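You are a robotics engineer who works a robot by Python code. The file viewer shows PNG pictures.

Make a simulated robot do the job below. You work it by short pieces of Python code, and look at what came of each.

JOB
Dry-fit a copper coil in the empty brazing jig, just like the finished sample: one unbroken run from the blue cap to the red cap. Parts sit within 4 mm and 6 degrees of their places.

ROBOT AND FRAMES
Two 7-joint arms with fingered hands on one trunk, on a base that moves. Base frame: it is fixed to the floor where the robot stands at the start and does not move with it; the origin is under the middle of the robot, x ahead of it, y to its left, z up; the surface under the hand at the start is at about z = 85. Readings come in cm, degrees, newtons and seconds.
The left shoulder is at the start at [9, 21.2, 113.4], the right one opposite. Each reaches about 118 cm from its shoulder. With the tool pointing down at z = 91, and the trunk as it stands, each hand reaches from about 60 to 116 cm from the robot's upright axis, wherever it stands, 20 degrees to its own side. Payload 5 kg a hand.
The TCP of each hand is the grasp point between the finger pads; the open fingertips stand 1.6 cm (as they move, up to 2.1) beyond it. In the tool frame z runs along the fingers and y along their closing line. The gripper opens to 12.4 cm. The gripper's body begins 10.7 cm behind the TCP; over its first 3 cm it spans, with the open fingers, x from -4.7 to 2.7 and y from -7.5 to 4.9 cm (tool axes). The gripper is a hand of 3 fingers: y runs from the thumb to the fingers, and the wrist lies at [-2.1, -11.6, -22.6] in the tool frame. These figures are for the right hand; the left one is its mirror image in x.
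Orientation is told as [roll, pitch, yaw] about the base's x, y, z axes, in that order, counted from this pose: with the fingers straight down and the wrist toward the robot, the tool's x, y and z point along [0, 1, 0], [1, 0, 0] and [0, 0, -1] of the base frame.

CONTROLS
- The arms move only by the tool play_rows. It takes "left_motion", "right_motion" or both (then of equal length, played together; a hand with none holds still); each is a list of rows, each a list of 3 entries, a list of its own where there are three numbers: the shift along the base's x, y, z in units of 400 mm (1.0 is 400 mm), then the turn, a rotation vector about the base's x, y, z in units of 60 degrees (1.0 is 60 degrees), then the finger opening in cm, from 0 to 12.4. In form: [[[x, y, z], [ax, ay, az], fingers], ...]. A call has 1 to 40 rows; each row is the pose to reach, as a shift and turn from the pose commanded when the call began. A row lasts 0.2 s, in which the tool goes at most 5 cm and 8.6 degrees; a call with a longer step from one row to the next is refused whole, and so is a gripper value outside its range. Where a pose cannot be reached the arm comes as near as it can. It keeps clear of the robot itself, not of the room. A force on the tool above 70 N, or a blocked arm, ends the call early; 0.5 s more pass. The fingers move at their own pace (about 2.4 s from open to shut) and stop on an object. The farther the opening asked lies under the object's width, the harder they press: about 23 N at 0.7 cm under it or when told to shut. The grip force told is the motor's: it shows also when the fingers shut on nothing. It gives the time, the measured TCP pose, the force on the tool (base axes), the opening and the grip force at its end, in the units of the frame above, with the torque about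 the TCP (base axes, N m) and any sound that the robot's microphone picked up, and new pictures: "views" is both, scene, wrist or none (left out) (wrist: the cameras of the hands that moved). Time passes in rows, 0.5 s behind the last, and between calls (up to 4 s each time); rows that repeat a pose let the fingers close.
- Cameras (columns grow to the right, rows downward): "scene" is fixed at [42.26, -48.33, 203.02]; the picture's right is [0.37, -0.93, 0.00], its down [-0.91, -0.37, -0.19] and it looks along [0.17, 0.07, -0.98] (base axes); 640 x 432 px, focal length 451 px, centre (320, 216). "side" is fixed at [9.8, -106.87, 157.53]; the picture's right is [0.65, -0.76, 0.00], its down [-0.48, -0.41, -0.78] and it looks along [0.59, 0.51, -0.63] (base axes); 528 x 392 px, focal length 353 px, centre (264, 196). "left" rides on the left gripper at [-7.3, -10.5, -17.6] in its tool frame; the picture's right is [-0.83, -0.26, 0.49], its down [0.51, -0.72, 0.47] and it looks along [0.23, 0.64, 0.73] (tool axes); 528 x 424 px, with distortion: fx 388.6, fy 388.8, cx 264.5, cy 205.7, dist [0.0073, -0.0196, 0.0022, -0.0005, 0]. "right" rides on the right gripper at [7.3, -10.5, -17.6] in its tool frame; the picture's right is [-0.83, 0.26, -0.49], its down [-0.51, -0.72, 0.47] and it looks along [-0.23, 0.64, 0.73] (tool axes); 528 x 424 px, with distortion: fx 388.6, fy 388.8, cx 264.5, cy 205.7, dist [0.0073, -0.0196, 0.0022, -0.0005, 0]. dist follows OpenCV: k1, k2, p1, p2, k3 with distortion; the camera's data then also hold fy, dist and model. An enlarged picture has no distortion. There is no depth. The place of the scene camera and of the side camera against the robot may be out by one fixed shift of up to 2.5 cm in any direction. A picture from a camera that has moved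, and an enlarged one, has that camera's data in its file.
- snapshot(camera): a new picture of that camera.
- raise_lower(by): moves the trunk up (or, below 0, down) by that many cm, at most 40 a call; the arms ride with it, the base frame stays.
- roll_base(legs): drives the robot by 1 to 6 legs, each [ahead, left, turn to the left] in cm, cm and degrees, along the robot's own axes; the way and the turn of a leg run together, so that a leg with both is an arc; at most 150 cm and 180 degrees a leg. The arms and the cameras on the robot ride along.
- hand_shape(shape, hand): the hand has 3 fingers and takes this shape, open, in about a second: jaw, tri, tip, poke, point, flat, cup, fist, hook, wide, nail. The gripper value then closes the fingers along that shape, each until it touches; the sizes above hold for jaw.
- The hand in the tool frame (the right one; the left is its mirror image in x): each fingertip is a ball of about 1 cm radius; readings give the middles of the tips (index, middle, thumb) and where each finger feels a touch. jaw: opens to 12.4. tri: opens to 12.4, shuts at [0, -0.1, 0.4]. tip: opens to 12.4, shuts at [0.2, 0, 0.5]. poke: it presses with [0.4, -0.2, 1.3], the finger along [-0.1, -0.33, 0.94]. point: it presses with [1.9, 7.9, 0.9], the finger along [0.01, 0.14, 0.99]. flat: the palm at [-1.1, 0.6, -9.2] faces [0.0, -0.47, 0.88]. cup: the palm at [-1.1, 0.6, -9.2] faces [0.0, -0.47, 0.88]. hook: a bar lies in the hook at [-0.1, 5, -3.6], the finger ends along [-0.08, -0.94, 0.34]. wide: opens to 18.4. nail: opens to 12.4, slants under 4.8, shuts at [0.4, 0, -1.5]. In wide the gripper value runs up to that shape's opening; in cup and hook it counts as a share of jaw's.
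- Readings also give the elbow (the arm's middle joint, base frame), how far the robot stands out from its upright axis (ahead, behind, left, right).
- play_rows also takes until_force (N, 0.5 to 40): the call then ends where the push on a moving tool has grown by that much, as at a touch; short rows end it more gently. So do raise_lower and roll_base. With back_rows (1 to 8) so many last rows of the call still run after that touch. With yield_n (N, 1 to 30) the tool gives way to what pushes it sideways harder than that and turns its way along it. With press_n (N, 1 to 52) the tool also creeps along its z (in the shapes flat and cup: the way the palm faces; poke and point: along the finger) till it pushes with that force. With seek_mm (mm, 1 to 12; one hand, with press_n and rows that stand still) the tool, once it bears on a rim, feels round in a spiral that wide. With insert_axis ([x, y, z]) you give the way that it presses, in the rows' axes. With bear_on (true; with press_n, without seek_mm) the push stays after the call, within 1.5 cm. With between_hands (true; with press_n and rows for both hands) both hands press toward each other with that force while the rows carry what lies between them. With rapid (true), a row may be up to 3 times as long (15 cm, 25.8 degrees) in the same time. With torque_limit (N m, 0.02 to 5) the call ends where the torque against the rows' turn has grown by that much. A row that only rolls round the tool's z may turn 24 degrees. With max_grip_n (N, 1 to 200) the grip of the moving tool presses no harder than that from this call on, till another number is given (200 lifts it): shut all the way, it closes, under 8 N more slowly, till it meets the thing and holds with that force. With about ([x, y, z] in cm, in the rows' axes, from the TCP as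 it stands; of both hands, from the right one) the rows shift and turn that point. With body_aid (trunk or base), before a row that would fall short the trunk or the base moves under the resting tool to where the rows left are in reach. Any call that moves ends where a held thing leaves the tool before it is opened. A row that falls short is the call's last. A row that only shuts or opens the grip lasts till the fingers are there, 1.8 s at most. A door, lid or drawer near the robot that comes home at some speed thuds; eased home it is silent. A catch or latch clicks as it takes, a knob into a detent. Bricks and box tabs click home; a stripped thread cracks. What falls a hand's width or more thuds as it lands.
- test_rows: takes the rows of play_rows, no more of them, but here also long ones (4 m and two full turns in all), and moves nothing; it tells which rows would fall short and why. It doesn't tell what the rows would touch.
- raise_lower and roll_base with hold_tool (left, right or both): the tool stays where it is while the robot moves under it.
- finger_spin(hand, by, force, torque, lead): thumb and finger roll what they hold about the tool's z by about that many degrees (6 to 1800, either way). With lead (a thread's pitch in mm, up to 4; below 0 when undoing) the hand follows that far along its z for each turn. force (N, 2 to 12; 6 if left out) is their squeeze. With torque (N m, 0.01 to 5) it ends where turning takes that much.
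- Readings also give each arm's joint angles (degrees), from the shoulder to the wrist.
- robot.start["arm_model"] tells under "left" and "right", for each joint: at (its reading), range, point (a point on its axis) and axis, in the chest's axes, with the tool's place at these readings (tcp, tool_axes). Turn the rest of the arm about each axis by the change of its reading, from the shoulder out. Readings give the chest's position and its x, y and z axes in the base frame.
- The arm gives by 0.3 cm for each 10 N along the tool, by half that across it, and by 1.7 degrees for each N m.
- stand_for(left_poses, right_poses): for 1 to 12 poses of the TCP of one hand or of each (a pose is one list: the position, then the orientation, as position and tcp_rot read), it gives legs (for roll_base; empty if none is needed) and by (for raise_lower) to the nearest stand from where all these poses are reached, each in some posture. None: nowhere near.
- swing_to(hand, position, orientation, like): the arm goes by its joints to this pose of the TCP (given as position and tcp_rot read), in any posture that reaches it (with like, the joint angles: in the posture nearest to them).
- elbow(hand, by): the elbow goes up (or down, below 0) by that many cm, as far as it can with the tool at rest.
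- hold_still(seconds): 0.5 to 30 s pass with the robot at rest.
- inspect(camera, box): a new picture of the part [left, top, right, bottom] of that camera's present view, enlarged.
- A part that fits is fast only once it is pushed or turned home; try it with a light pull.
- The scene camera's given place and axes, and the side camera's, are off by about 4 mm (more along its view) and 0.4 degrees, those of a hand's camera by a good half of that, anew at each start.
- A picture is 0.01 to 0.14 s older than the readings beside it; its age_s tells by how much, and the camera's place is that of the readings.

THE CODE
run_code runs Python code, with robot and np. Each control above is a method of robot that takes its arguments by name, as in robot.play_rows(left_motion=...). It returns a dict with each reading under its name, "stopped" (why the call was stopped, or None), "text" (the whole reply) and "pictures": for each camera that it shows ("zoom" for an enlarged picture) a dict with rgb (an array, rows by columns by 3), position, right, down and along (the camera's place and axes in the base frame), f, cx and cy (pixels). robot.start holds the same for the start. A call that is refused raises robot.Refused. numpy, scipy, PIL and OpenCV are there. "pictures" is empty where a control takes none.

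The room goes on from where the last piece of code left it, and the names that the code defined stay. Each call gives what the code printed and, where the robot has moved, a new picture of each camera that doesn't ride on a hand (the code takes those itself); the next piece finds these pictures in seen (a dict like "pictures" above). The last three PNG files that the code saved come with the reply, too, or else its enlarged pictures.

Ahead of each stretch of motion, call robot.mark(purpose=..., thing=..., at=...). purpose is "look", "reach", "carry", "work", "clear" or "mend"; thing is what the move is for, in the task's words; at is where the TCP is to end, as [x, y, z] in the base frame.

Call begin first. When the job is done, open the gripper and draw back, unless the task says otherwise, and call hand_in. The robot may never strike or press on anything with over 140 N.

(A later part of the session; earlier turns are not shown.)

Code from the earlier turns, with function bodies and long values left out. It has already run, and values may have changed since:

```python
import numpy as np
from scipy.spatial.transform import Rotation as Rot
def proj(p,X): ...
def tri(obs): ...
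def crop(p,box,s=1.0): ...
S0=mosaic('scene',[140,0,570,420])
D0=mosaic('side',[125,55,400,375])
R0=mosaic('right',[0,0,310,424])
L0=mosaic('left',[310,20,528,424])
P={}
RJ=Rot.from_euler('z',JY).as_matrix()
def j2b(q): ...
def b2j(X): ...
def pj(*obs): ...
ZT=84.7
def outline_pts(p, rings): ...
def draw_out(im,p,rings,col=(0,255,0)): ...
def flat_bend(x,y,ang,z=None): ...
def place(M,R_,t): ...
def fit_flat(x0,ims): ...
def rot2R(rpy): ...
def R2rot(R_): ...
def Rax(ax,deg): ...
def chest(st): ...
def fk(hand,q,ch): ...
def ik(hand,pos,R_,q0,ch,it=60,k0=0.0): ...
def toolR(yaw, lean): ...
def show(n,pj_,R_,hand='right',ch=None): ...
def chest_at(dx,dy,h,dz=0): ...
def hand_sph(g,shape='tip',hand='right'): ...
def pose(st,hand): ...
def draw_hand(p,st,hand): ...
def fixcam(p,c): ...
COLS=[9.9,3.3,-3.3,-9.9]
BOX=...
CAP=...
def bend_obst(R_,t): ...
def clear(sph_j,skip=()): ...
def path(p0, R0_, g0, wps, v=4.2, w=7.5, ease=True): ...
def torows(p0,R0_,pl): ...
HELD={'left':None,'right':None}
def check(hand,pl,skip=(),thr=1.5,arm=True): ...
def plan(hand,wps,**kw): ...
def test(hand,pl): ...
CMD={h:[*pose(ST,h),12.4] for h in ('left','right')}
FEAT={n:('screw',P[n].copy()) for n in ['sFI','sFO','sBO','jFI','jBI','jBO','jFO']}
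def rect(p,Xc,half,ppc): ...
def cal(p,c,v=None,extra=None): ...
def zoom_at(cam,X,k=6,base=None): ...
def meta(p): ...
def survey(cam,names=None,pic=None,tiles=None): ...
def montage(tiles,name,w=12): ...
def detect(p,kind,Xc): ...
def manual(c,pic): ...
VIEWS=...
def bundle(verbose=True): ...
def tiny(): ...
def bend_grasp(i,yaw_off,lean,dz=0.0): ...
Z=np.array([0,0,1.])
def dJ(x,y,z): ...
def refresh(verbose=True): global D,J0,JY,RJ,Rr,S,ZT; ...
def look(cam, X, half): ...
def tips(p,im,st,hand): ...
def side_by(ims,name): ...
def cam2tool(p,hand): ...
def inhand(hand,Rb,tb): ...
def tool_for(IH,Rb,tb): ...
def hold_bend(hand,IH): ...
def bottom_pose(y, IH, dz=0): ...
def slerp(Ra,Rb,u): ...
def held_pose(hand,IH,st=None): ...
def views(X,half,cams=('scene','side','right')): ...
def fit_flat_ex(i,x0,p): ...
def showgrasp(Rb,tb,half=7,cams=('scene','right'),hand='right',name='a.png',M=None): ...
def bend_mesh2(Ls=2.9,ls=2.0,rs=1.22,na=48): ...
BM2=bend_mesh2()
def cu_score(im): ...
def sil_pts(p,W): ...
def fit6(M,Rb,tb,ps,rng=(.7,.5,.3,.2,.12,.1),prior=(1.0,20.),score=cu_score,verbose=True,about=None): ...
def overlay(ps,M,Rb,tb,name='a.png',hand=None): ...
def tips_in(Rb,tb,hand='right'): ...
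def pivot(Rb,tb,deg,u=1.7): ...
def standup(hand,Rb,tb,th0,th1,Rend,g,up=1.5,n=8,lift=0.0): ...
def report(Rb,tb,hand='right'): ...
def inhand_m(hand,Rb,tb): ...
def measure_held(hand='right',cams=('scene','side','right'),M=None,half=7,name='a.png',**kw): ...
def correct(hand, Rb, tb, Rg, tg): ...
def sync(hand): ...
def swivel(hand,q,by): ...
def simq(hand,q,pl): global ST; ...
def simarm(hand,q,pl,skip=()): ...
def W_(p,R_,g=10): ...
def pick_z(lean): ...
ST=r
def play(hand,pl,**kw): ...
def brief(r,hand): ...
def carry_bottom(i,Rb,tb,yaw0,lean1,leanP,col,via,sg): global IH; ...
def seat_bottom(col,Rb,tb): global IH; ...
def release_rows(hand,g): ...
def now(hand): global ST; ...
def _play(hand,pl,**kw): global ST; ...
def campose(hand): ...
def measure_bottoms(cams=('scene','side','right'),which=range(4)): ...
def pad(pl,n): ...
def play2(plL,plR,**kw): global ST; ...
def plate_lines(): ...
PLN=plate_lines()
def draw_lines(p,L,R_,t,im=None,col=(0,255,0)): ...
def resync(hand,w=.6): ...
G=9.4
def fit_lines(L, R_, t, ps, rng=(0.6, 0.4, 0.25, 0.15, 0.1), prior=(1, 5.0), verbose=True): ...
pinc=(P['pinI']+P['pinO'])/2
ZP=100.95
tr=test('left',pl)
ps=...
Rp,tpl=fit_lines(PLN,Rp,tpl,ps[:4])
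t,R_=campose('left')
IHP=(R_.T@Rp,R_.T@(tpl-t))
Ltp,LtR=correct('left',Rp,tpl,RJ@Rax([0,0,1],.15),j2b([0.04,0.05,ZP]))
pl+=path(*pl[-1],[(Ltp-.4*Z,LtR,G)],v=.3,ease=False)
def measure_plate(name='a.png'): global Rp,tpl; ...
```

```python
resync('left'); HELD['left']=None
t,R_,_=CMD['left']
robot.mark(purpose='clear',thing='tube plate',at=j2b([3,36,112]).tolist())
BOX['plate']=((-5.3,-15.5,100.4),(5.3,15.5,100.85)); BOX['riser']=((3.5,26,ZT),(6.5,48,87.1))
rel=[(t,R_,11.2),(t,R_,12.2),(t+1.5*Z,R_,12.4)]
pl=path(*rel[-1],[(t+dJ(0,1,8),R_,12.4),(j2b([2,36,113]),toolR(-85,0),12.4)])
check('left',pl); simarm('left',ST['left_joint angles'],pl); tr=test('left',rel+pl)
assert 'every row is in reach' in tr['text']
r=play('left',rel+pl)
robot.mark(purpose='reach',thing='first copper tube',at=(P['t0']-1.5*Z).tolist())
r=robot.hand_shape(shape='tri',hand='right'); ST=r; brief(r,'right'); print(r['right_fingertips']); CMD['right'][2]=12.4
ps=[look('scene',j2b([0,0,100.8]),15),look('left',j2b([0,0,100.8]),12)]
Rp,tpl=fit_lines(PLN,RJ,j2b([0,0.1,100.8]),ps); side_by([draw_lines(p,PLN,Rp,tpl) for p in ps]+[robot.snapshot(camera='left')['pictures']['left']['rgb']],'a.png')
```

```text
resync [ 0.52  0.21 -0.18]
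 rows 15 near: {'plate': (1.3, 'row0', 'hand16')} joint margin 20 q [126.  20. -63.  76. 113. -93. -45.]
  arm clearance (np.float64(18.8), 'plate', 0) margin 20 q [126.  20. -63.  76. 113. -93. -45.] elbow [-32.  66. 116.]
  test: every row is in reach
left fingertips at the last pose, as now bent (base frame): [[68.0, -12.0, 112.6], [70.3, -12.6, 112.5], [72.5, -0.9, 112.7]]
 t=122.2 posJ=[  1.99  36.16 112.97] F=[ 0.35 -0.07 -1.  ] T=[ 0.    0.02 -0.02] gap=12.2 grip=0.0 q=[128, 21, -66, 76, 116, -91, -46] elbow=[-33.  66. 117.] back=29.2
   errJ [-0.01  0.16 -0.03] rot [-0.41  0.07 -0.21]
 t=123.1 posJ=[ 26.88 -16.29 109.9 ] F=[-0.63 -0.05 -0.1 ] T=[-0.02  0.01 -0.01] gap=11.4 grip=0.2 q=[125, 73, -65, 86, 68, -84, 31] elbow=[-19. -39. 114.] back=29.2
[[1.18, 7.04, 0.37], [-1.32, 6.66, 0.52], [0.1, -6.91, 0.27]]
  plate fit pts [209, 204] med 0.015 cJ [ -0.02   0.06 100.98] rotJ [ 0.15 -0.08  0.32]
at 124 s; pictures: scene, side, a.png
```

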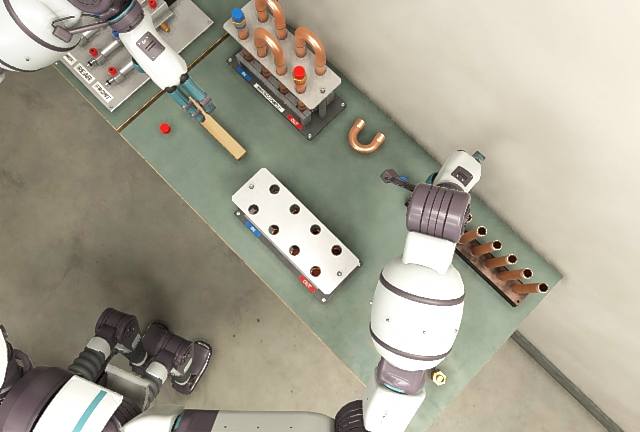

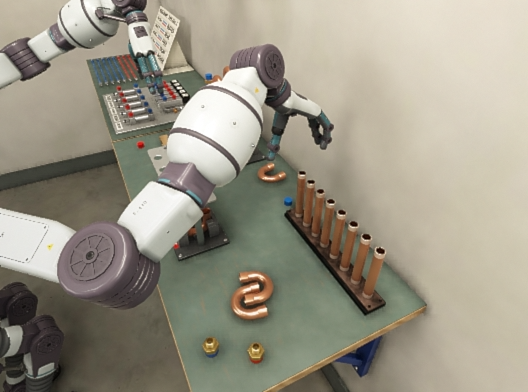

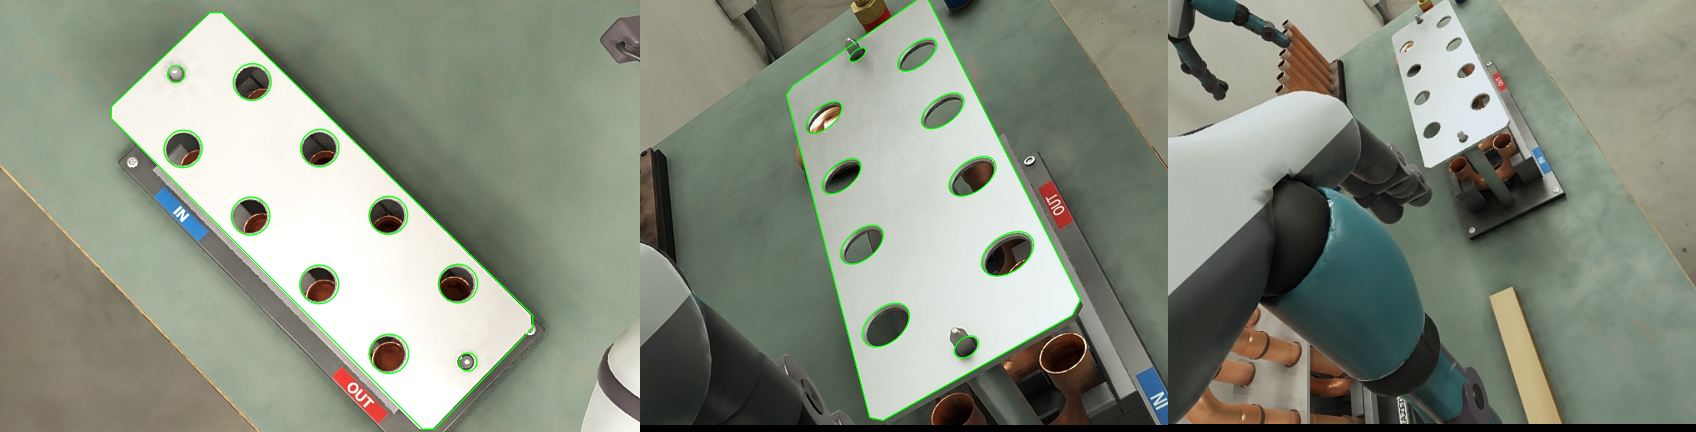

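```python
tl=[]; v_=survey('left',tiles=tl); VIEWS.append(v_); VL=v_; montage(tl,'b.png'); bundle()
resync('right'); R0_=toolR(0,0); TC=np.array([0,0.1,0])
def tube_grasp(i): return P['t%d'%i]-1.7*Z-R0_@TC
gp=tube_grasp(0)
pl=plan('right',[(gp+5*Z,R0_,4.6),(gp,R0_,4.6)],v=1.3)
r=play('right',pl); print(r['right_fingertips'])
def tube_mesh(L=15.5,r_=1.11,n=32):
    a=np.linspace(0,2*np.pi,48,endpoint=False); return np.array([np.c_[r_*np.cos(a),r_*np.sin(a),0*a-z] for z in np.linspace(0,L,n)])
TM=tube_mesh()
showgrasp(np.eye(3),P['t0'],half=7,cams=('side','right','left'),M=TM)
```

```text
S [ 0.38 -1.22 -2.3  -0.26  0.23  0.05]
D [ 0.62 -0.84 -1.34 -0.04  0.24  0.22]
R [-0.03 -0.16  0.01  0.06  0.13  0.13]
L [-0.15  0.11 -0.1   0.01  0.1   0.04]
  S 36 rms 0.33 max 1.3 
  D 32 rms 0.30 max 1.2 
  R 14 rms 0.31 max 0.8 [-0.01  0.02 -0.04  0.06  0.02  0.04]
  L 10 rms 0.14 max 0.5 [-0.01  0.02 -0.   -0.    0.03  0.04]
  R 6 rms 0.22 max 0.4 [-0.01 -0.04 -0.02 -0.1   0.04 -0.02]
  L 2 rms 0.13 max 0.2 [ 0.01  0.    0.    0.   -0.02  0.  ]
  R 4 rms 0.09 max 0.2 [-0.01 -0.01 -0.08  0.02  0.05  0.01]
  R 6 rms 0.16 max 0.4 [ 0.01  0.03  0.1  -0.   -0.04 -0.02]
  R 4 rms 0.35 max 0.6 [-0.05  0.    0.02  0.04 -0.01 -0.02]
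  L 2 rms 0.05 max 0.1 [ 0.   -0.01  0.02 -0.02 -0.01 -0.01]
  R 2 rms 0.11 max 0.1 [ 0.04 -0.02  0.02 -0.02 -0.05  0.  ]
  L 9 rms 0.22 max 0.4 [ 0.01  0.02 -0.01  0.03 -0.01 -0.06]
jig centre (old J frame) [-0.04  0.01 85.98] sd [0.07 0.07 0.1 ] t0 [ 28.95 -16.47 101.88] t7 [ 29.04 -47.24 101.88]
  resync [-0.15  0.29 -0.01]
 t=126.2 posJ=[ 28.92 -16.61 100.15] F=[-0.71  0.13 -0.4 ] T=[-0.04 -0.03  0.02] gap=4.71 grip=0.1 q=[117, 75, -67, 86, 67, -74, 34] elbow=[-20. -40. 111.] back=29.2
   errJ [ 0.07 -0.14 -0.03] rot [0.1  0.1  0.09]
[[1.16, 3.32, 0.48], [-1.14, 3.12, 0.49], [0.02, -3.55, 0.41]]
at 126 s; pictures: scene, side, b.png, a.png
```

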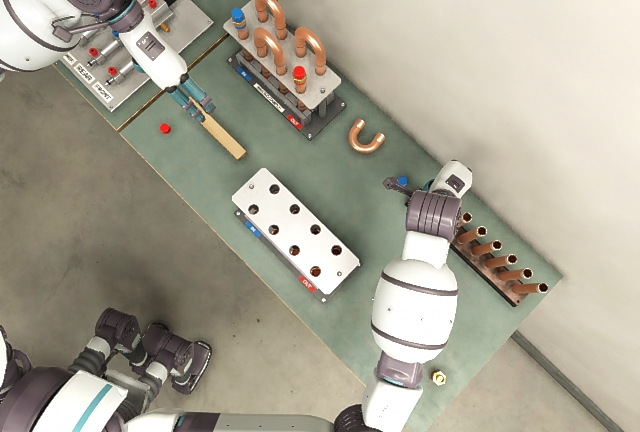

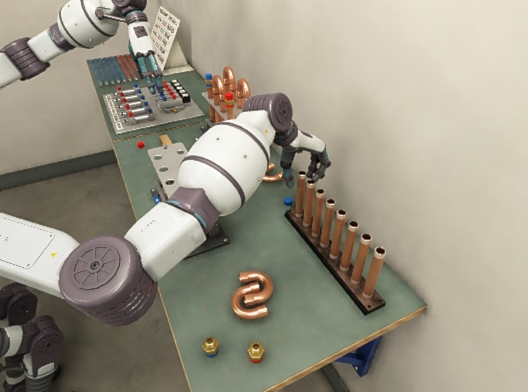

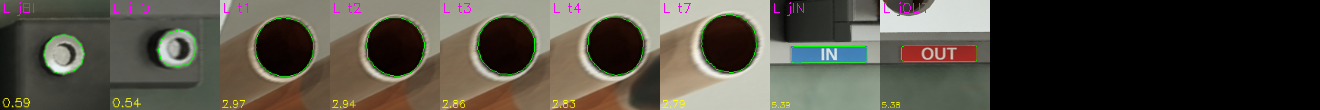

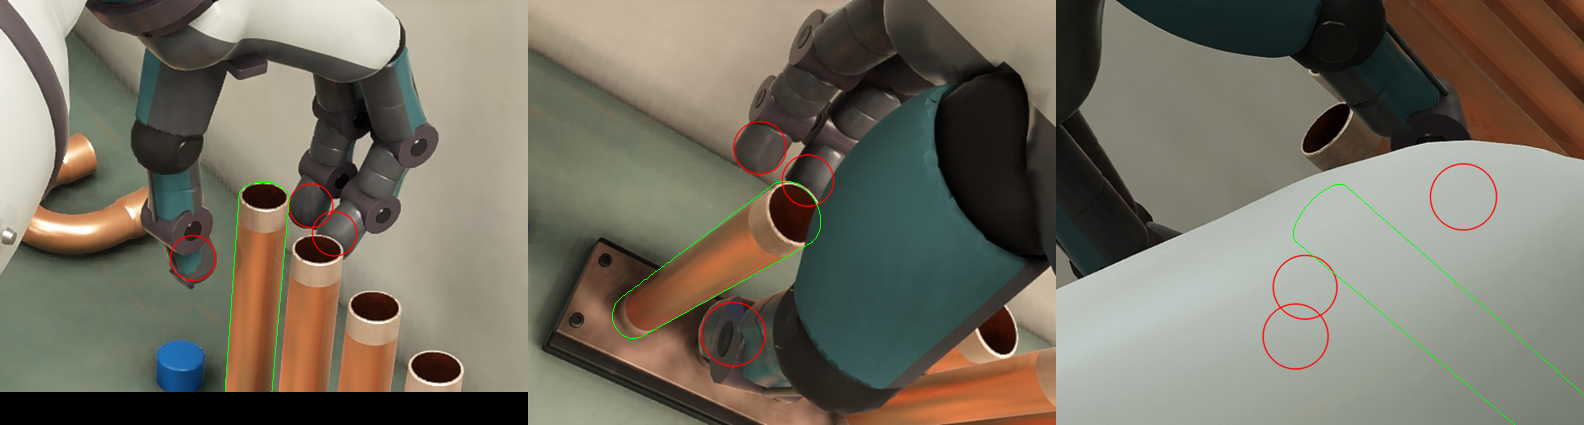

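```python
gp=gp+dJ(0,.08,0); G=0.8
r=play('right',[(gp,R0_,3.0),(gp,R0_,G),(gp,R0_,G),(gp,R0_,G)],max_grip_n=12); print(r['right_fingertips'])
TM=tube_mesh(15.0)
ps=[p for c,p in views(P['t0']-7*Z,10,('side','right'))]
robot.mark(purpose='carry',thing='first copper tube into the jig',at=j2b([-3.3,9.9,104.6]).tolist())
r=play('right',plan('right',[(gp+5*Z,R0_,G)],v=1.2)); print(r['right_fingertips'])
ps2=[p for c,p in views(P['t0']-3*Z,10,('side','right'))]
ims=[]
for p,dz in [(ps[0],0),(ps[1],0),(ps2[0],5),(ps2[1],5)]:
    im=p['rgb'].copy(); draw_out(im,p,place(TM,np.eye(3),P['t0']+dz*Z)); ims.append(im)
side_by(ims[:2],'a.png'); side_by(ims[2:],'b.png')
```

```text
t=128.3 posJ=[ 29.02 -16.48 100.07] F=[ 0.08  0.58 -0.2 ] T=[ 0.04  0.01 -0.02] gap=1.36 grip=11.5 q=[117, 74, -67, 86, 66, -74, 34] elbow=[-20. -39. 112.] back=29.2
   ['right_touch: [[0.63, 1.1, 0.52], [-0.89, 0.98, 0.38], [-0.03, -0.85, 0.38]]']
   errJ [ 0.17 -0.09 -0.11] rot [0.1  0.1  0.09]
[[1.18, 1.52, 0.49], [-1.25, 1.55, 0.4], [0.09, -1.69, 0.25]]
 t=129.8 posJ=[ 28.76 -16.55 105.14] F=[ 0.5  -0.66 -0.7 ] T=[-0.02 -0.01  0.03] gap=1.35 grip=11.7 q=[120, 73, -64, 84, 67, -79, 32] elbow=[-19. -39. 112.] back=29.2
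   ['right_touch: [[0.63, 1.14, 0.58], [-0.92, 0.94, 0.41], [0.03, -0.81, 0.37]]']
   errJ [-0.1  -0.16 -0.04] rot [0.1  0.1  0.09]
[[1.18, 1.52, 0.49], [-1.25, 1.55, 0.4], [0.09, -1.69, 0.25]]
at 130 s; pictures: scene, side, a.png, b.png
```

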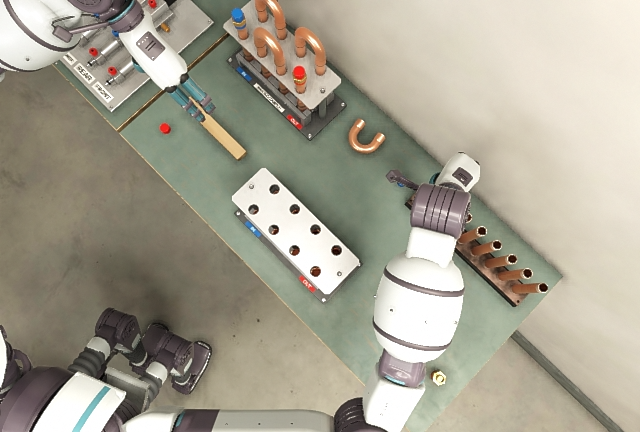

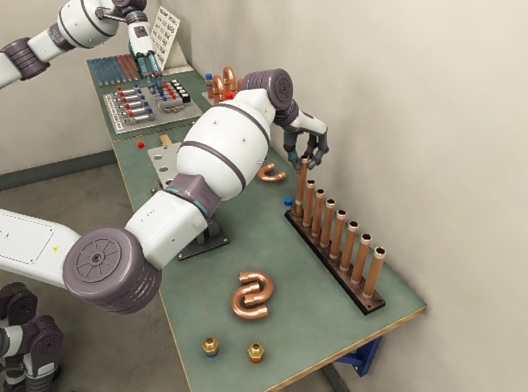

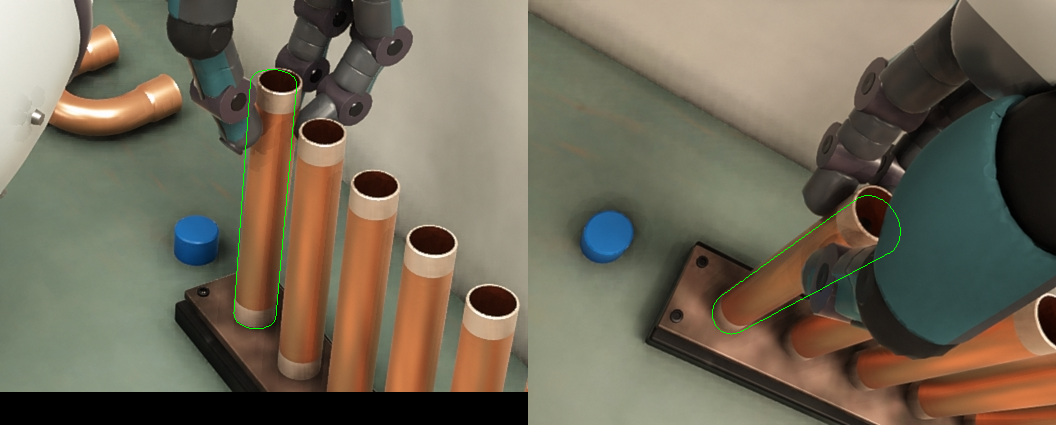

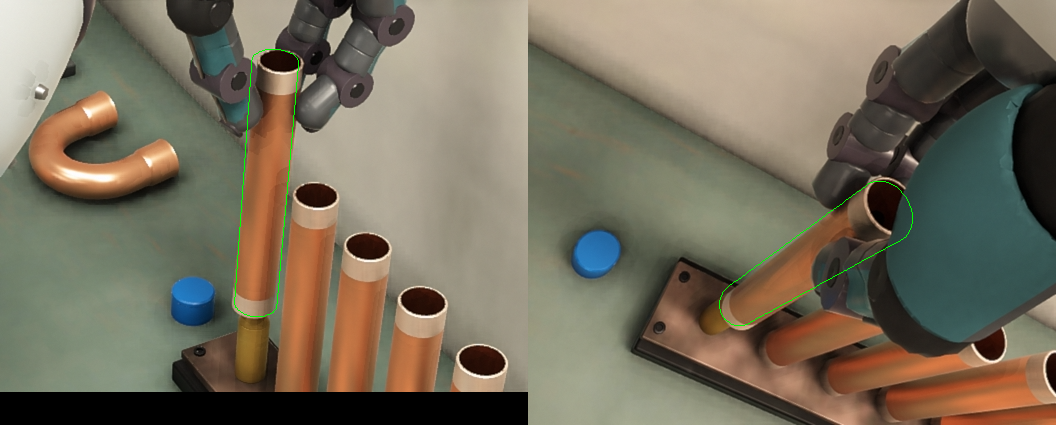

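```python
def hole(x,k): return tplF+RpF@np.array([x,COLS[k],0])
ps=[look('scene',j2b([0,0,100.8]),15),cal(zoom_at('left',j2b([0,0,100.8]),2.0),'L',extra=VL['e'])]
RpF,tplF=fit_lines(PLN,RJ,j2b([0,0.1,100.9]),ps); RpF=RJ@Rax([0,0,1],np.degrees(Rot.from_matrix(RJ.T@RpF).as_rotvec()[2])); tplF[2]=100.92
TUBE_S=np.array([[0,0.05,z,1.11] for z in np.linspace(-.6,12.2,14)])
def carry_tube(i,x,k,start):
    hv=hole(x,k)+(13.3+1.4)*Z-R0_@TC; t=start
    d=hv-t; d[2]=0; d/=np.linalg.norm(d)
    a=P['t%d'%i].copy(); a[2]=107.3; b=a+dJ(-5,0,8); c=hv+dJ(7,-3,2.0)
    wps=([(a,R0_,G)] if t[2]<106.5 else [])+[(b,R0_,G),(c,R0_,G),(hv+.8*Z,R0_,G),(hv,R0_,G)]
    return path(t,R0_,G,wps,v=3.6),hv
HELD['right']=TUBE_S; CAP.pop('t0'); FEAT.pop('t0')
pl,hv=carry_tube(0,-3.3,0,CMD['right'][0]); check('right',pl); simarm('right',ST['right_joint angles'],pl); tr=test('right',pl)
assert 'every row is in reach' in tr['text']
r=play('right',pl); tiny()
```

```text
plate fit pts [210, 203] med 0.013 cJ [ -0.09   0.13 100.91] rotJ [ 0.17 -0.24  0.21]
 rows 16 near: {'plate': (1.5, 'row15', 'held')} joint margin 2 q [ 137.   62.  -65.  128.   78. -112.   80.]
  arm clearance (np.float64(15.2), 'plate', 0) margin 2 q [ 137.   62.  -65.  128.   78. -112.   80.] elbow [-14. -32. 119.]
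  test: every row is in reach
right fingertips at the last pose, as now bent (base frame): [[57.3, -27.9, 115.1], [56.5, -30.3, 115.2], [54.1, -27.7, 115.3]]
 t=133.6 posJ=[ -3.6    9.72 115.76] F=[-0.88  0.28 -1.8 ] T=[-0.03  0.03 -0.03] gap=1.35 grip=12.2 q=[144, 64, -73, 128, 80, -108, 80] elbow=[-15. -33. 121.] back=29.2
   ['right_touch: [[0.51, 0.97, 0.46], [-0.84, 0.99, 0.42], [-0.07, -0.8, 0.26]]']
   errJ [-0.08 -0.3   0.14] rot [-0.    0.1   0.09]
at 134 s; pictures: scene, side
```

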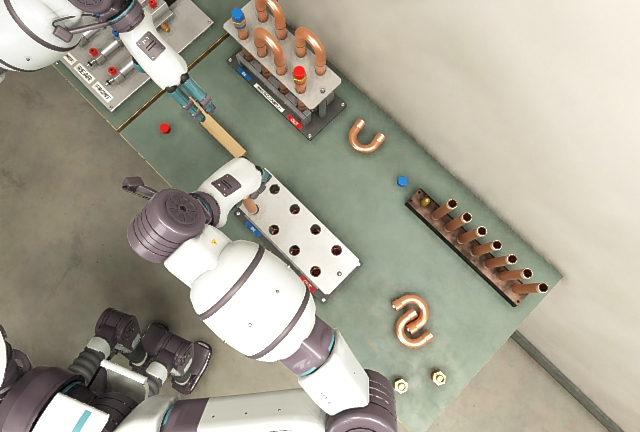

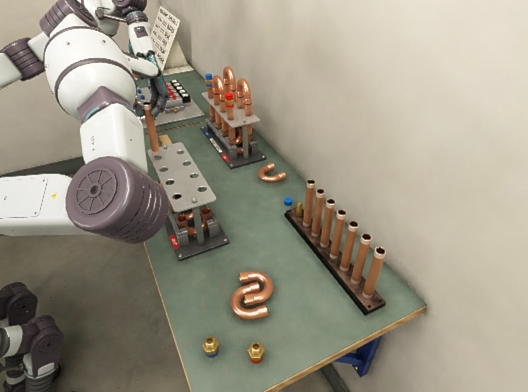

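```python
def lookL(X,half):
    base=robot.snapshot(camera='left')['pictures']['left']; d=np.linalg.norm(np.array(X)-base['position'])
    z=zoom_at('left',X,float(np.clip(424/(2*half*base['f']/d),1.01,6)),base)
    return None if z is None else cal(z,'L',extra=VL['e'])
def measure_tube(name='a.png',x=None,k=None):
    t,R_=campose('right'); top=t+R_@[0,.1,-1.7]; Rt=R_@R0_.T; mid=top-9*Z
    ps=[p for p in (lookL(mid,9),look('side',mid,9),look('right',mid,8)) if p is not None]
    Rt,top=fit6(TM,Rt,top,ps,rng=(.9,.6,.4,.25,.15,.1),prior=(.25,4.)); ims=[]
    for p in ps:
        im=draw_lines(p,PLN[1:],RpF,tplF,col=(0,0,255)); draw_out(im,p,place(TM,Rt,top)); ims.append(im)
    side_by(ims,name); bot=top+Rt@[0,0,-15]
    print('  top',b2j(top),'bottom',b2j(bot),'' if k is None else ('off',(bot-hole(x,k))@RJ)); return Rt,top
Rt,top=measure_tube(x=-3.3,k=0)
```

```text
fit: pts [114, 170, 125] med 0.024 cm shiftJ [ 0.11 -0.12  0.02] rotJ [ -0.13   1.68 -32.48]
  top [ -3.23   9.73 117.29] bottom [ -3.65   9.82 102.29] ('off', array([-0.22, -0.21,  1.37]))
at 134 s; pictures: a.png
```

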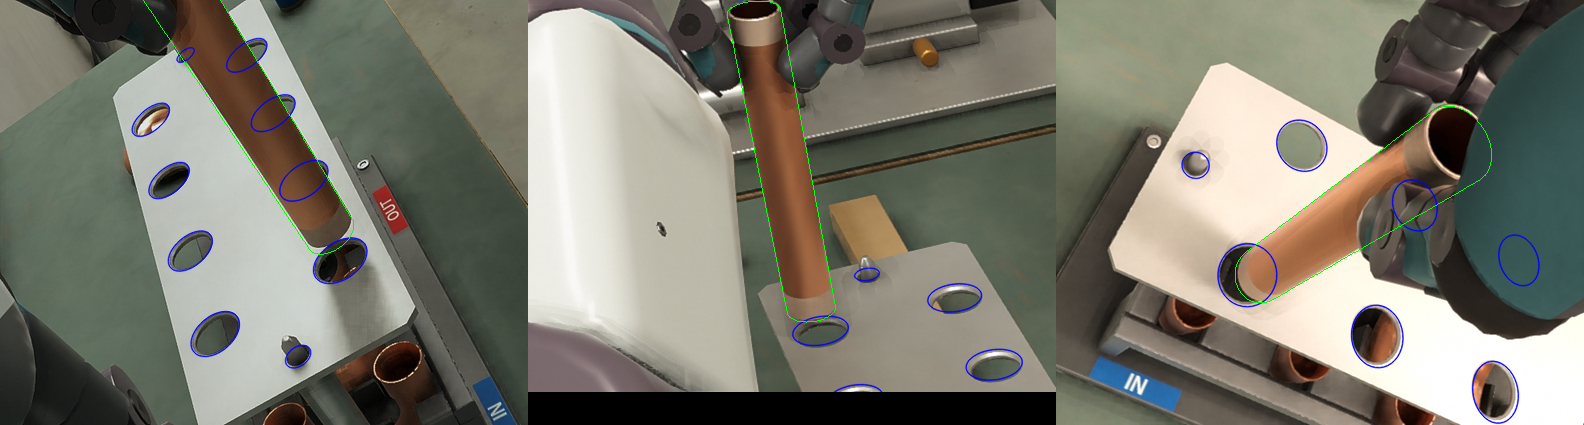

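```python
SOCK={(3.3,0):(3.32,10.0),(-3.3,0):(-3.31,10.02),(3.3,1):(3.32,3.35),(-3.3,1):(-3.31,3.35),(3.3,2):(3.15,-3.36),(-3.3,2):(-3.46,-3.36),(3.3,3):(3.35,-9.86),(-3.3,3):(-3.26,-9.91)}
def minrot(a,b):
    c=np.cross(a,b); n=np.linalg.norm(c); return np.eye(3) if n<1e-9 else Rot.from_rotvec(c/n*np.arctan2(n,a@b)).as_matrix()
def insert_tube(Rt,top,x,k,zend=90.6,f=4):
    h=hole(x,k); sk=j2b([*SOCK[(x,k)],h[2]]); ax=(h+sk)/2
    t,R_=CMD['right'][:2]; dR=minrot(Rt[:,2],Z); bot=top+Rt@[0,0,-15]
    def at(z,c): return np.array([c[0],c[1],z])+dR@(t-bot),dR@R_,G
    pl=path(t,R_,G,[at(bot[2]-.7,(h+ax)/2)],v=.4,w=1.0,ease=False)
    for z,c,v in ((100.0,(h+ax)/2,.5),(94,ax,1.5),(zend,ax,.45)): pl+=path(*pl[-1],[at(z,c)],v=v,ease=False)
    z0=t[2]-bot[2]; r=play('right',pl,until_force=f); zb=r['right_position'][2]-z0; print('  tube bottom z ~ %.2f'%zb); return zb
robot.mark(purpose='work',thing='feed the first copper tube through the plate into its socket',at=j2b([-3.3,9.9,104.6]).tolist())
zb=insert_tube(Rt,top,-3.3,0)
side_by([lookL(j2b([-3.3,9.9,98]),9)['rgb'],look('side',j2b([-3.3,9.9,98]),9)['rgb'],look('right',j2b([-3.3,9.9,99]),8)['rgb']],'a.png')
```

```text
t=138.8 posJ=[ -3.51  10.26 106.07] F=[-0.12  0.28  0.3 ] T=[0.   0.02 0.01] gap=1.23 grip=11.9 q=[136, 67, -77, 135, 70, -102, 85] elbow=[-16. -35. 117.] back=29.2
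   ['right_touch: [[0.67, 0.98, 0.41], [-0.88, 1.02, 0.39], [-0.12, -0.93, 0.43]]', "stopped in row 16 (right hand): the force on the tool changed by as much as was asked; the commanded pose now lies on the row's line, as far along as the tool got"]
   errJ [ 0.11 -0.04  2.14] rot [ 0.42 -0.09 -0.  ]
  tube bottom z ~ 92.74
at 139 s; pictures: scene, side, a.png
```

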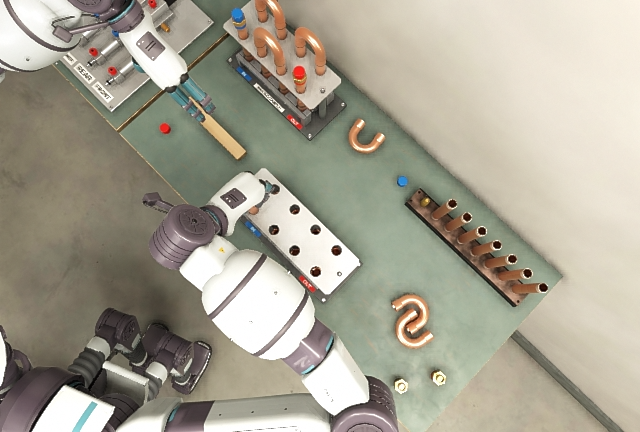

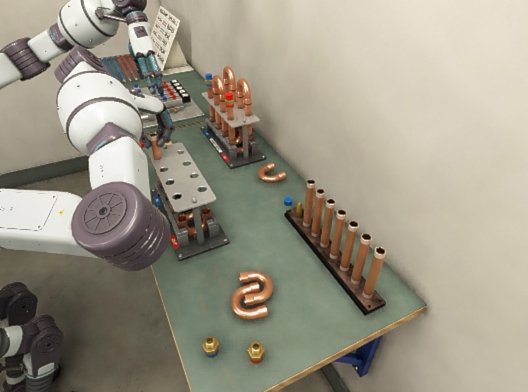

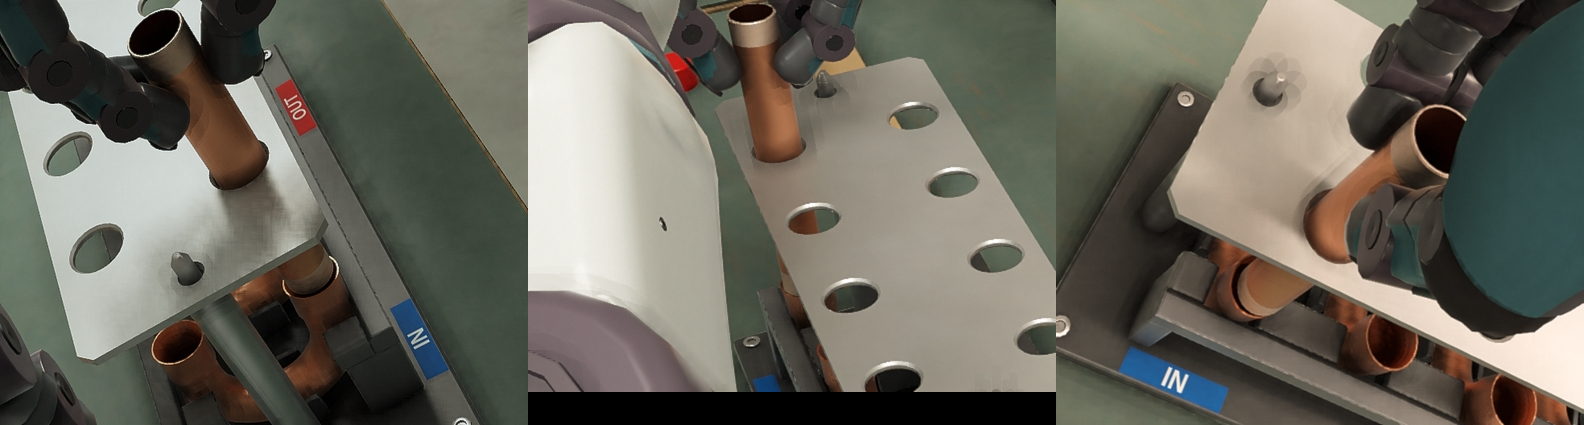

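```python
def measure_tube2(x,k,name='a.png'):
    t,R_=campose('right'); top=t+R_@[0,.15,-1.6]; h=hole(x,k); Rt=minrot(Z,(top-h)/np.linalg.norm(top-h))
    c=j2b([x,COLS[k],93.5]); ps=[p for p in (lookL(top-6*Z,9),look('side',top-6*Z,9),look('right',top-7*Z,8),lookL(c,3),look('right',c,3)) if p is not None]
    Rt,top=fit6(TM,Rt,top,ps[:3],rng=(.3,.25,.15,.1),prior=(.2,2.)); ims=[]
    a=np.linspace(0,2*np.pi,40); ring=[np.c_[1.3*np.cos(a),1.3*np.sin(a),0*a]]
    for p in ps[2:]:
        im=draw_lines(p,ring,RJ,j2b([*SOCK[(x,k)],93.2]),col=(0,0,255)); draw_out(im,p,place(TM,Rt,top)); ims.append(im)
    side_by(ims,name); bot=top+Rt@[0,0,-14.85]
    print('  hand',b2j(t),'top',b2j(top),'bottom',b2j(bot),'socket',SOCK[(x,k)]); return Rt,top
Rt,top=measure_tube2(-3.3,0)
```

```text
fit: pts [98, 109, 73] med 0.035 cm shiftJ [ 0.17 -0.02  0.21] rotJ [-0.86  1.49  0.12]
  hand [ -3.51  10.25 106.06] top [ -3.24  10.23 107.88] bottom [-3.66  9.51 93.05] socket (-3.31, 10.02)
at 139 s; pictures: a.png
```

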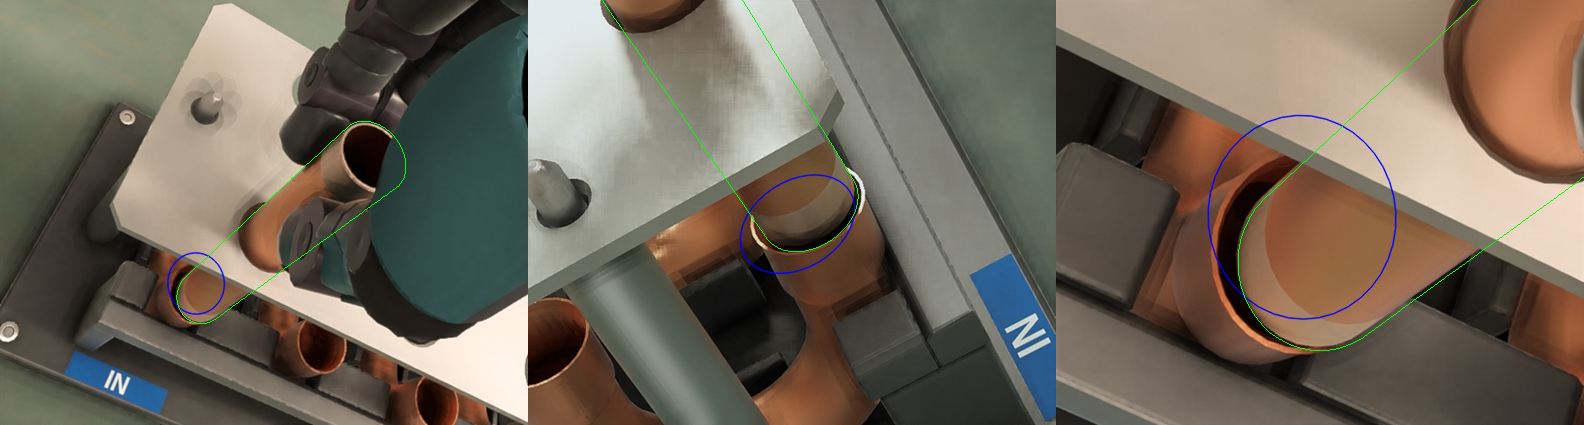

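```python
robot.mark(purpose='mend',thing='line the first copper tube up with its socket',at=j2b([-3.4,10,106.6]).tolist())
t,R_=CMD['right'][:2]; h=hole(-3.3,0); tgt=j2b([-3.6,10.0,93.2]); dR=minrot(Rt[:,2],(h-tgt)/np.linalg.norm(h-tgt))
piv=top+Rt[:,2]*(h[2]-top[2])/Rt[2,2]; t1=h+dR@(t-piv)+.6*Z
r=play('right',[(t+.5*Z,R_,G),((t+t1)/2+.3*Z,slerp(R_,dR@R_,.5),G),(t1,dR@R_,G)]); tiny()
```

```text
t=139.7 posJ=[ -3.56  10.08 106.68] F=[ 0.71  1.39 -0.6 ] T=[-0.04  0.01 -0.02] gap=1.23 grip=12.4 q=[136, 68, -76, 135, 71, -101, 85] elbow=[-17. -36. 117.] back=29.2
   ['right_touch: [[0.68, 0.97, 0.41], [-0.89, 0.99, 0.42], [-0.15, -0.93, 0.38]]']
   errJ [ 0.08 -0.12 -0.  ] rot [0.1  0.14 0.03]
at 140 s; pictures: scene, side
```

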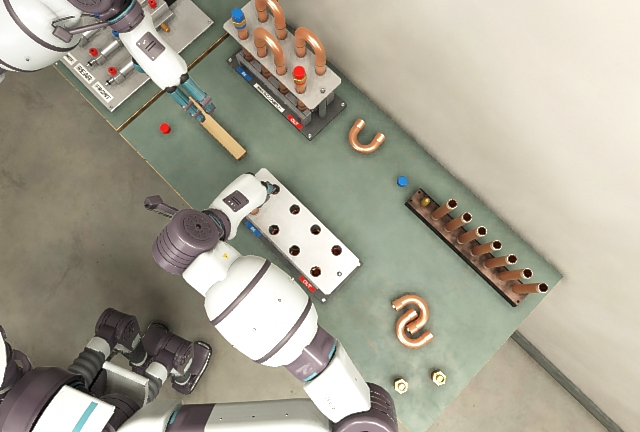

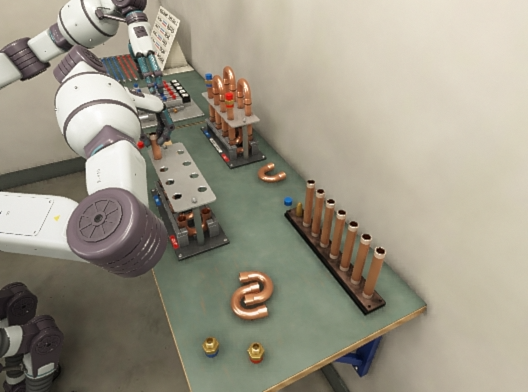

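```python
def measure_bottom(k,cams=('L','right'),show=None):
    R0b=np.c_[Z,RJ[:,0],np.cross(Z,RJ[:,0])]; t0=j2b([0,COLS[k],90.3])
    ps=[lookL(t0+Z,6) if c=='L' else look(c,t0+Z,6) for c in cams]; ps=[p for p in ps if p is not None]
    Rb,tb=fit6(BM2,R0b,t0,ps,rng=(.6,.4,.3,.2,.12,.1),prior=(.08,6.),verbose=False)
    print(' bend',k,'uJ',Rb[:,0]@RJ,'c',b2j(tb),'mouths',b2j(tb+Rb@[2.9,-3.3,0]),b2j(tb+Rb@[2.9,3.3,0]))
    if show: overlay(ps,BM2,Rb,tb,show)
    return Rb,tb
Rb,tb=measure_bottom(0,show='b.png')
SOCK[(-3.3,0)]=tuple(b2j(tb+Rb@[2.9,-3.3,0])[:2])
Rt,top=measure_tube2(-3.3,0)
```

```text
bend 0 uJ [ 0.01 -0.08  1.  ] c [-0.03  9.97 90.63] mouths [-3.3   9.73 93.55] [ 3.3   9.72 93.49]
  fit: pts [86, 111, 83] med 0.034 cm shiftJ [0.09 0.02 0.09] rotJ [-1.26  0.48 -0.45]
  hand [ -3.49  10.01 106.72] top [ -3.3    9.97 108.42] bottom [-3.49  9.79 93.57] socket (np.float64(-3.3003175267956717), np.float64(9.72825928250529))
at 140 s; pictures: b.png, a.png
```

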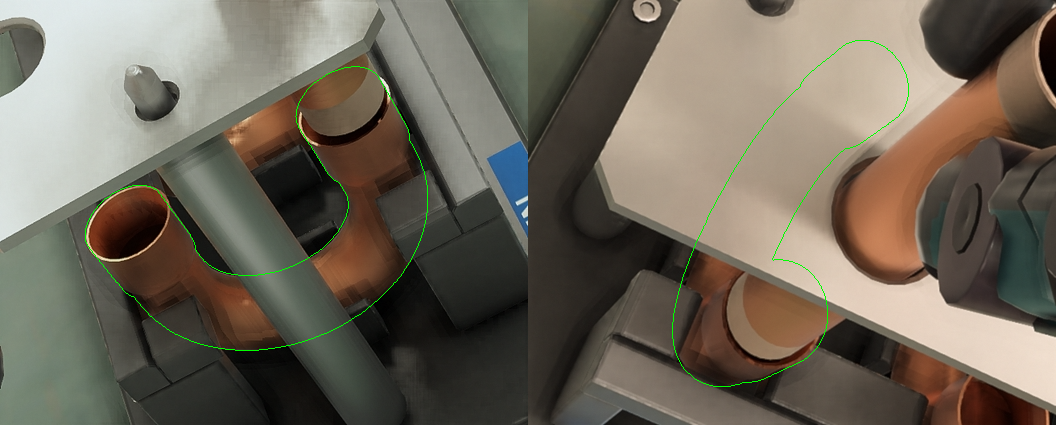

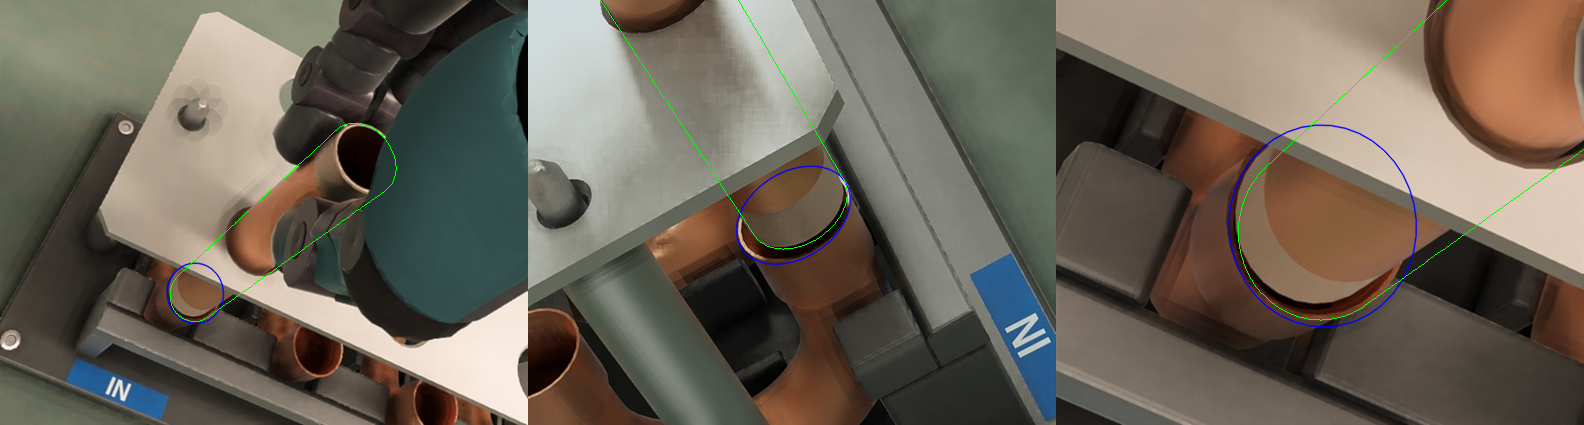

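```python
robot.mark(purpose='work',thing='seat the first copper tube in its socket',at=j2b([-3.4,10,104.4]).tolist())
t,R_=CMD['right'][:2]
r=play('right',plan('right',[(t+dJ(.08,0,-.4),R_,G),(t+dJ(.08,0,-3.0),R_,G)],v=.35,ease=False),until_force=4)
def pics(x,k,name='a.png',z=96): side_by([p['rgb'] for p in (lookL(j2b([x,COLS[k],z]),7),look('side',j2b([x,COLS[k],z]),8),look('right',j2b([x,COLS[k],z]),6)) if p is not None],name)
pics(-3.3,0)
```

```text
t=141.8 posJ=[ -3.47  10.11 104.67] F=[ 0.54  0.01 -0.8 ] T=[ 0.01 -0.01  0.02] gap=1.24 grip=11.6 q=[133, 69, -77, 136, 69, -100, 86] elbow=[-17. -36. 116.] back=29.2
   ['right_touch: [[0.65, 1.01, 0.32], [-0.97, 1.0, 0.44], [-0.11, -0.85, 0.4]]', "stopped in row 8 (right hand): the force on the tool changed by as much as was asked; the commanded pose now lies on the row's line, as far along as the tool got"]
   errJ [ 0.08 -0.08  0.99] rot [0.   0.14 0.02]
at 142 s; pictures: scene, side, a.png
```

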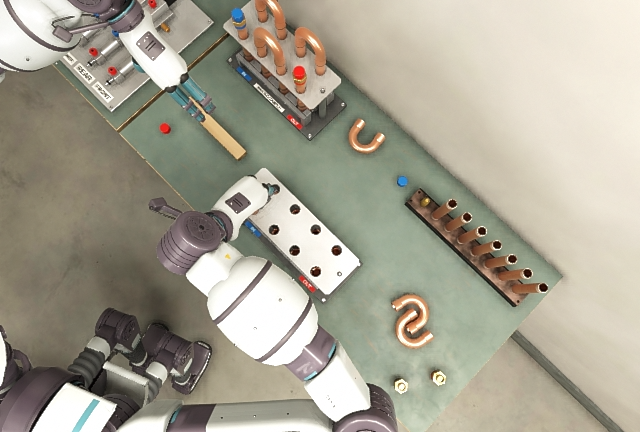

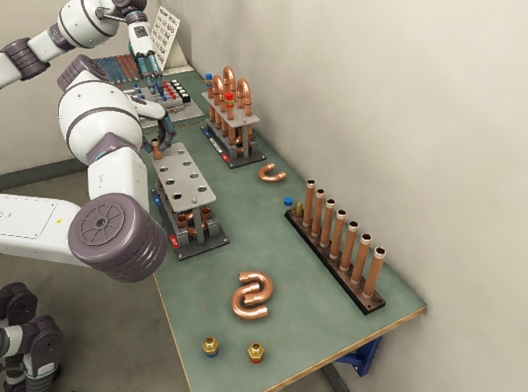

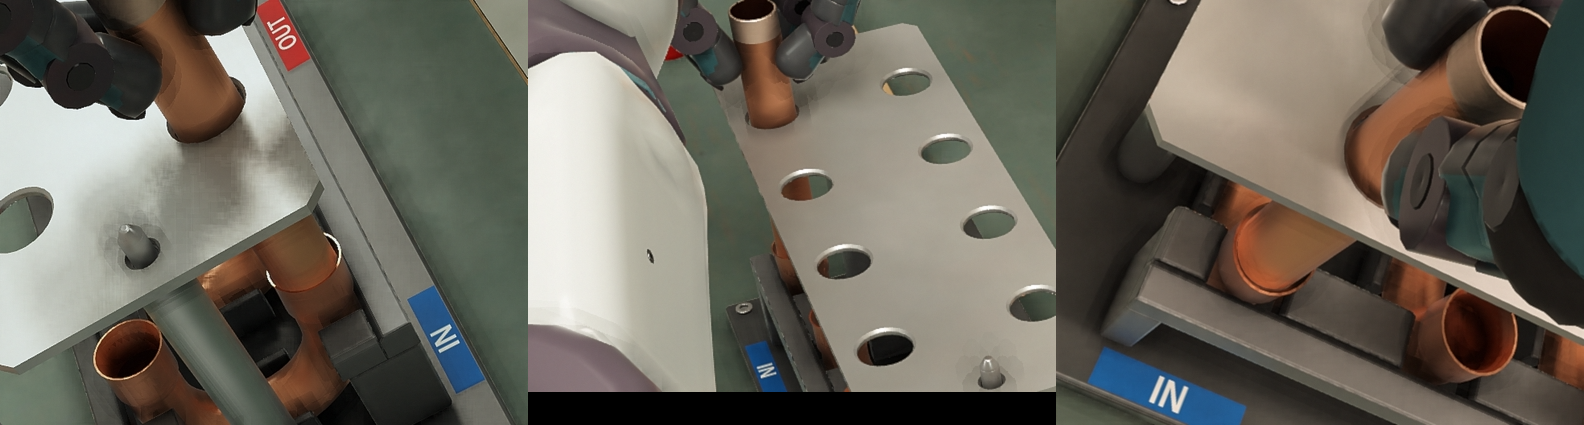

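```python
S=cal(S0,'S'); D=cal(D0,'D'); Ll=cal(L0,'L',extra=VIEWS[3]['e']); Rr=cal(R0,'R',extra=VIEWS[2]['e'])
sc_=(P['sFI']+P['sBO'])/2; print('sample centre',b2j(sc_),'cap tops',b2j(P['scapB']),b2j(P['scapR']))
Rtop=np.c_[-Z,RJ[:,1],np.cross(-Z,RJ[:,1])]; ims=[]
for x,y in ((-3.3,0),(3.3,-6.6)):
    t0=sc_+dJ(x,y,0); t0[2]=107.6
    ps=[crop(p,[*(proj(p,t0)[0]-k_),*(proj(p,t0)[0]+k_)],s_) for p,k_,s_ in ((S,170,1.3),(D,130,1.7),(Ll,330,.7))]
    Rb,tb=fit6(BM2,Rtop,t0,ps,rng=(.8,.5,.3,.2,.1),prior=(.5,2.)); print(' rel',(tb-sc_)@RJ,'z',tb[2],'mouth z',tb[2]-2.9)
    if x<0: overlay(ps,BM2,Rb,tb,'a.png')
ps=[look('side',P['t3']-7*Z,9),look('scene',P['t3']-7*Z,9)]
side_by([draw_lines(p,[np.c_[1.11*np.cos(a_),1.11*np.sin(a_),0*a_-z] for a_ in [np.linspace(0,6.3,40)] for z in (0,1.5,13.3,14.8)],np.eye(3),P['t3']) for p in ps],'b.png')
t,R_=campose('right'); ps=[lookL(j2b([-3.3,10,104]),5),look('side',j2b([-3.3,10,104]),5)]
def mouth(ps,X0):
    obs=[]
    for p in ps:
        uv,im=detect(p,'tube',X0)
        if uv is not None: obs.append((p,uv))
    return tri(obs) if len(obs)>1 else (None,len(obs))
X_,e_=mouth(ps,j2b([-3.35,10,106.35])); print('tube top',None if X_ is None else b2j(X_),e_)
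```

```text
sample centre [27.8  33.03 86.09] cap tops [ 24.56  42.91 109.36] [ 24.65  23.33 109.26]
  fit: pts [206, 73, 208] med 0.019 cm shiftJ [ 0.01 -0.    0.45] rotJ [ 0.45  0.37 -0.02]
 rel [-3.29 -0.   21.96] z 108.05176855023319 mouth z 105.15176855023319
  fit: pts [212, 223, 187] med 0.021 cm shiftJ [0.03 0.05 0.44] rotJ [-0.73 -0.    0.03]
 rel [ 3.33 -6.55 21.95] z 108.04332147544962 mouth z 105.14332147544961
tube top [ -3.24   9.82 106.6 ] [0.010410102009783238, 0.010410102009786213]
at 142 s; pictures: a.png, b.png
```

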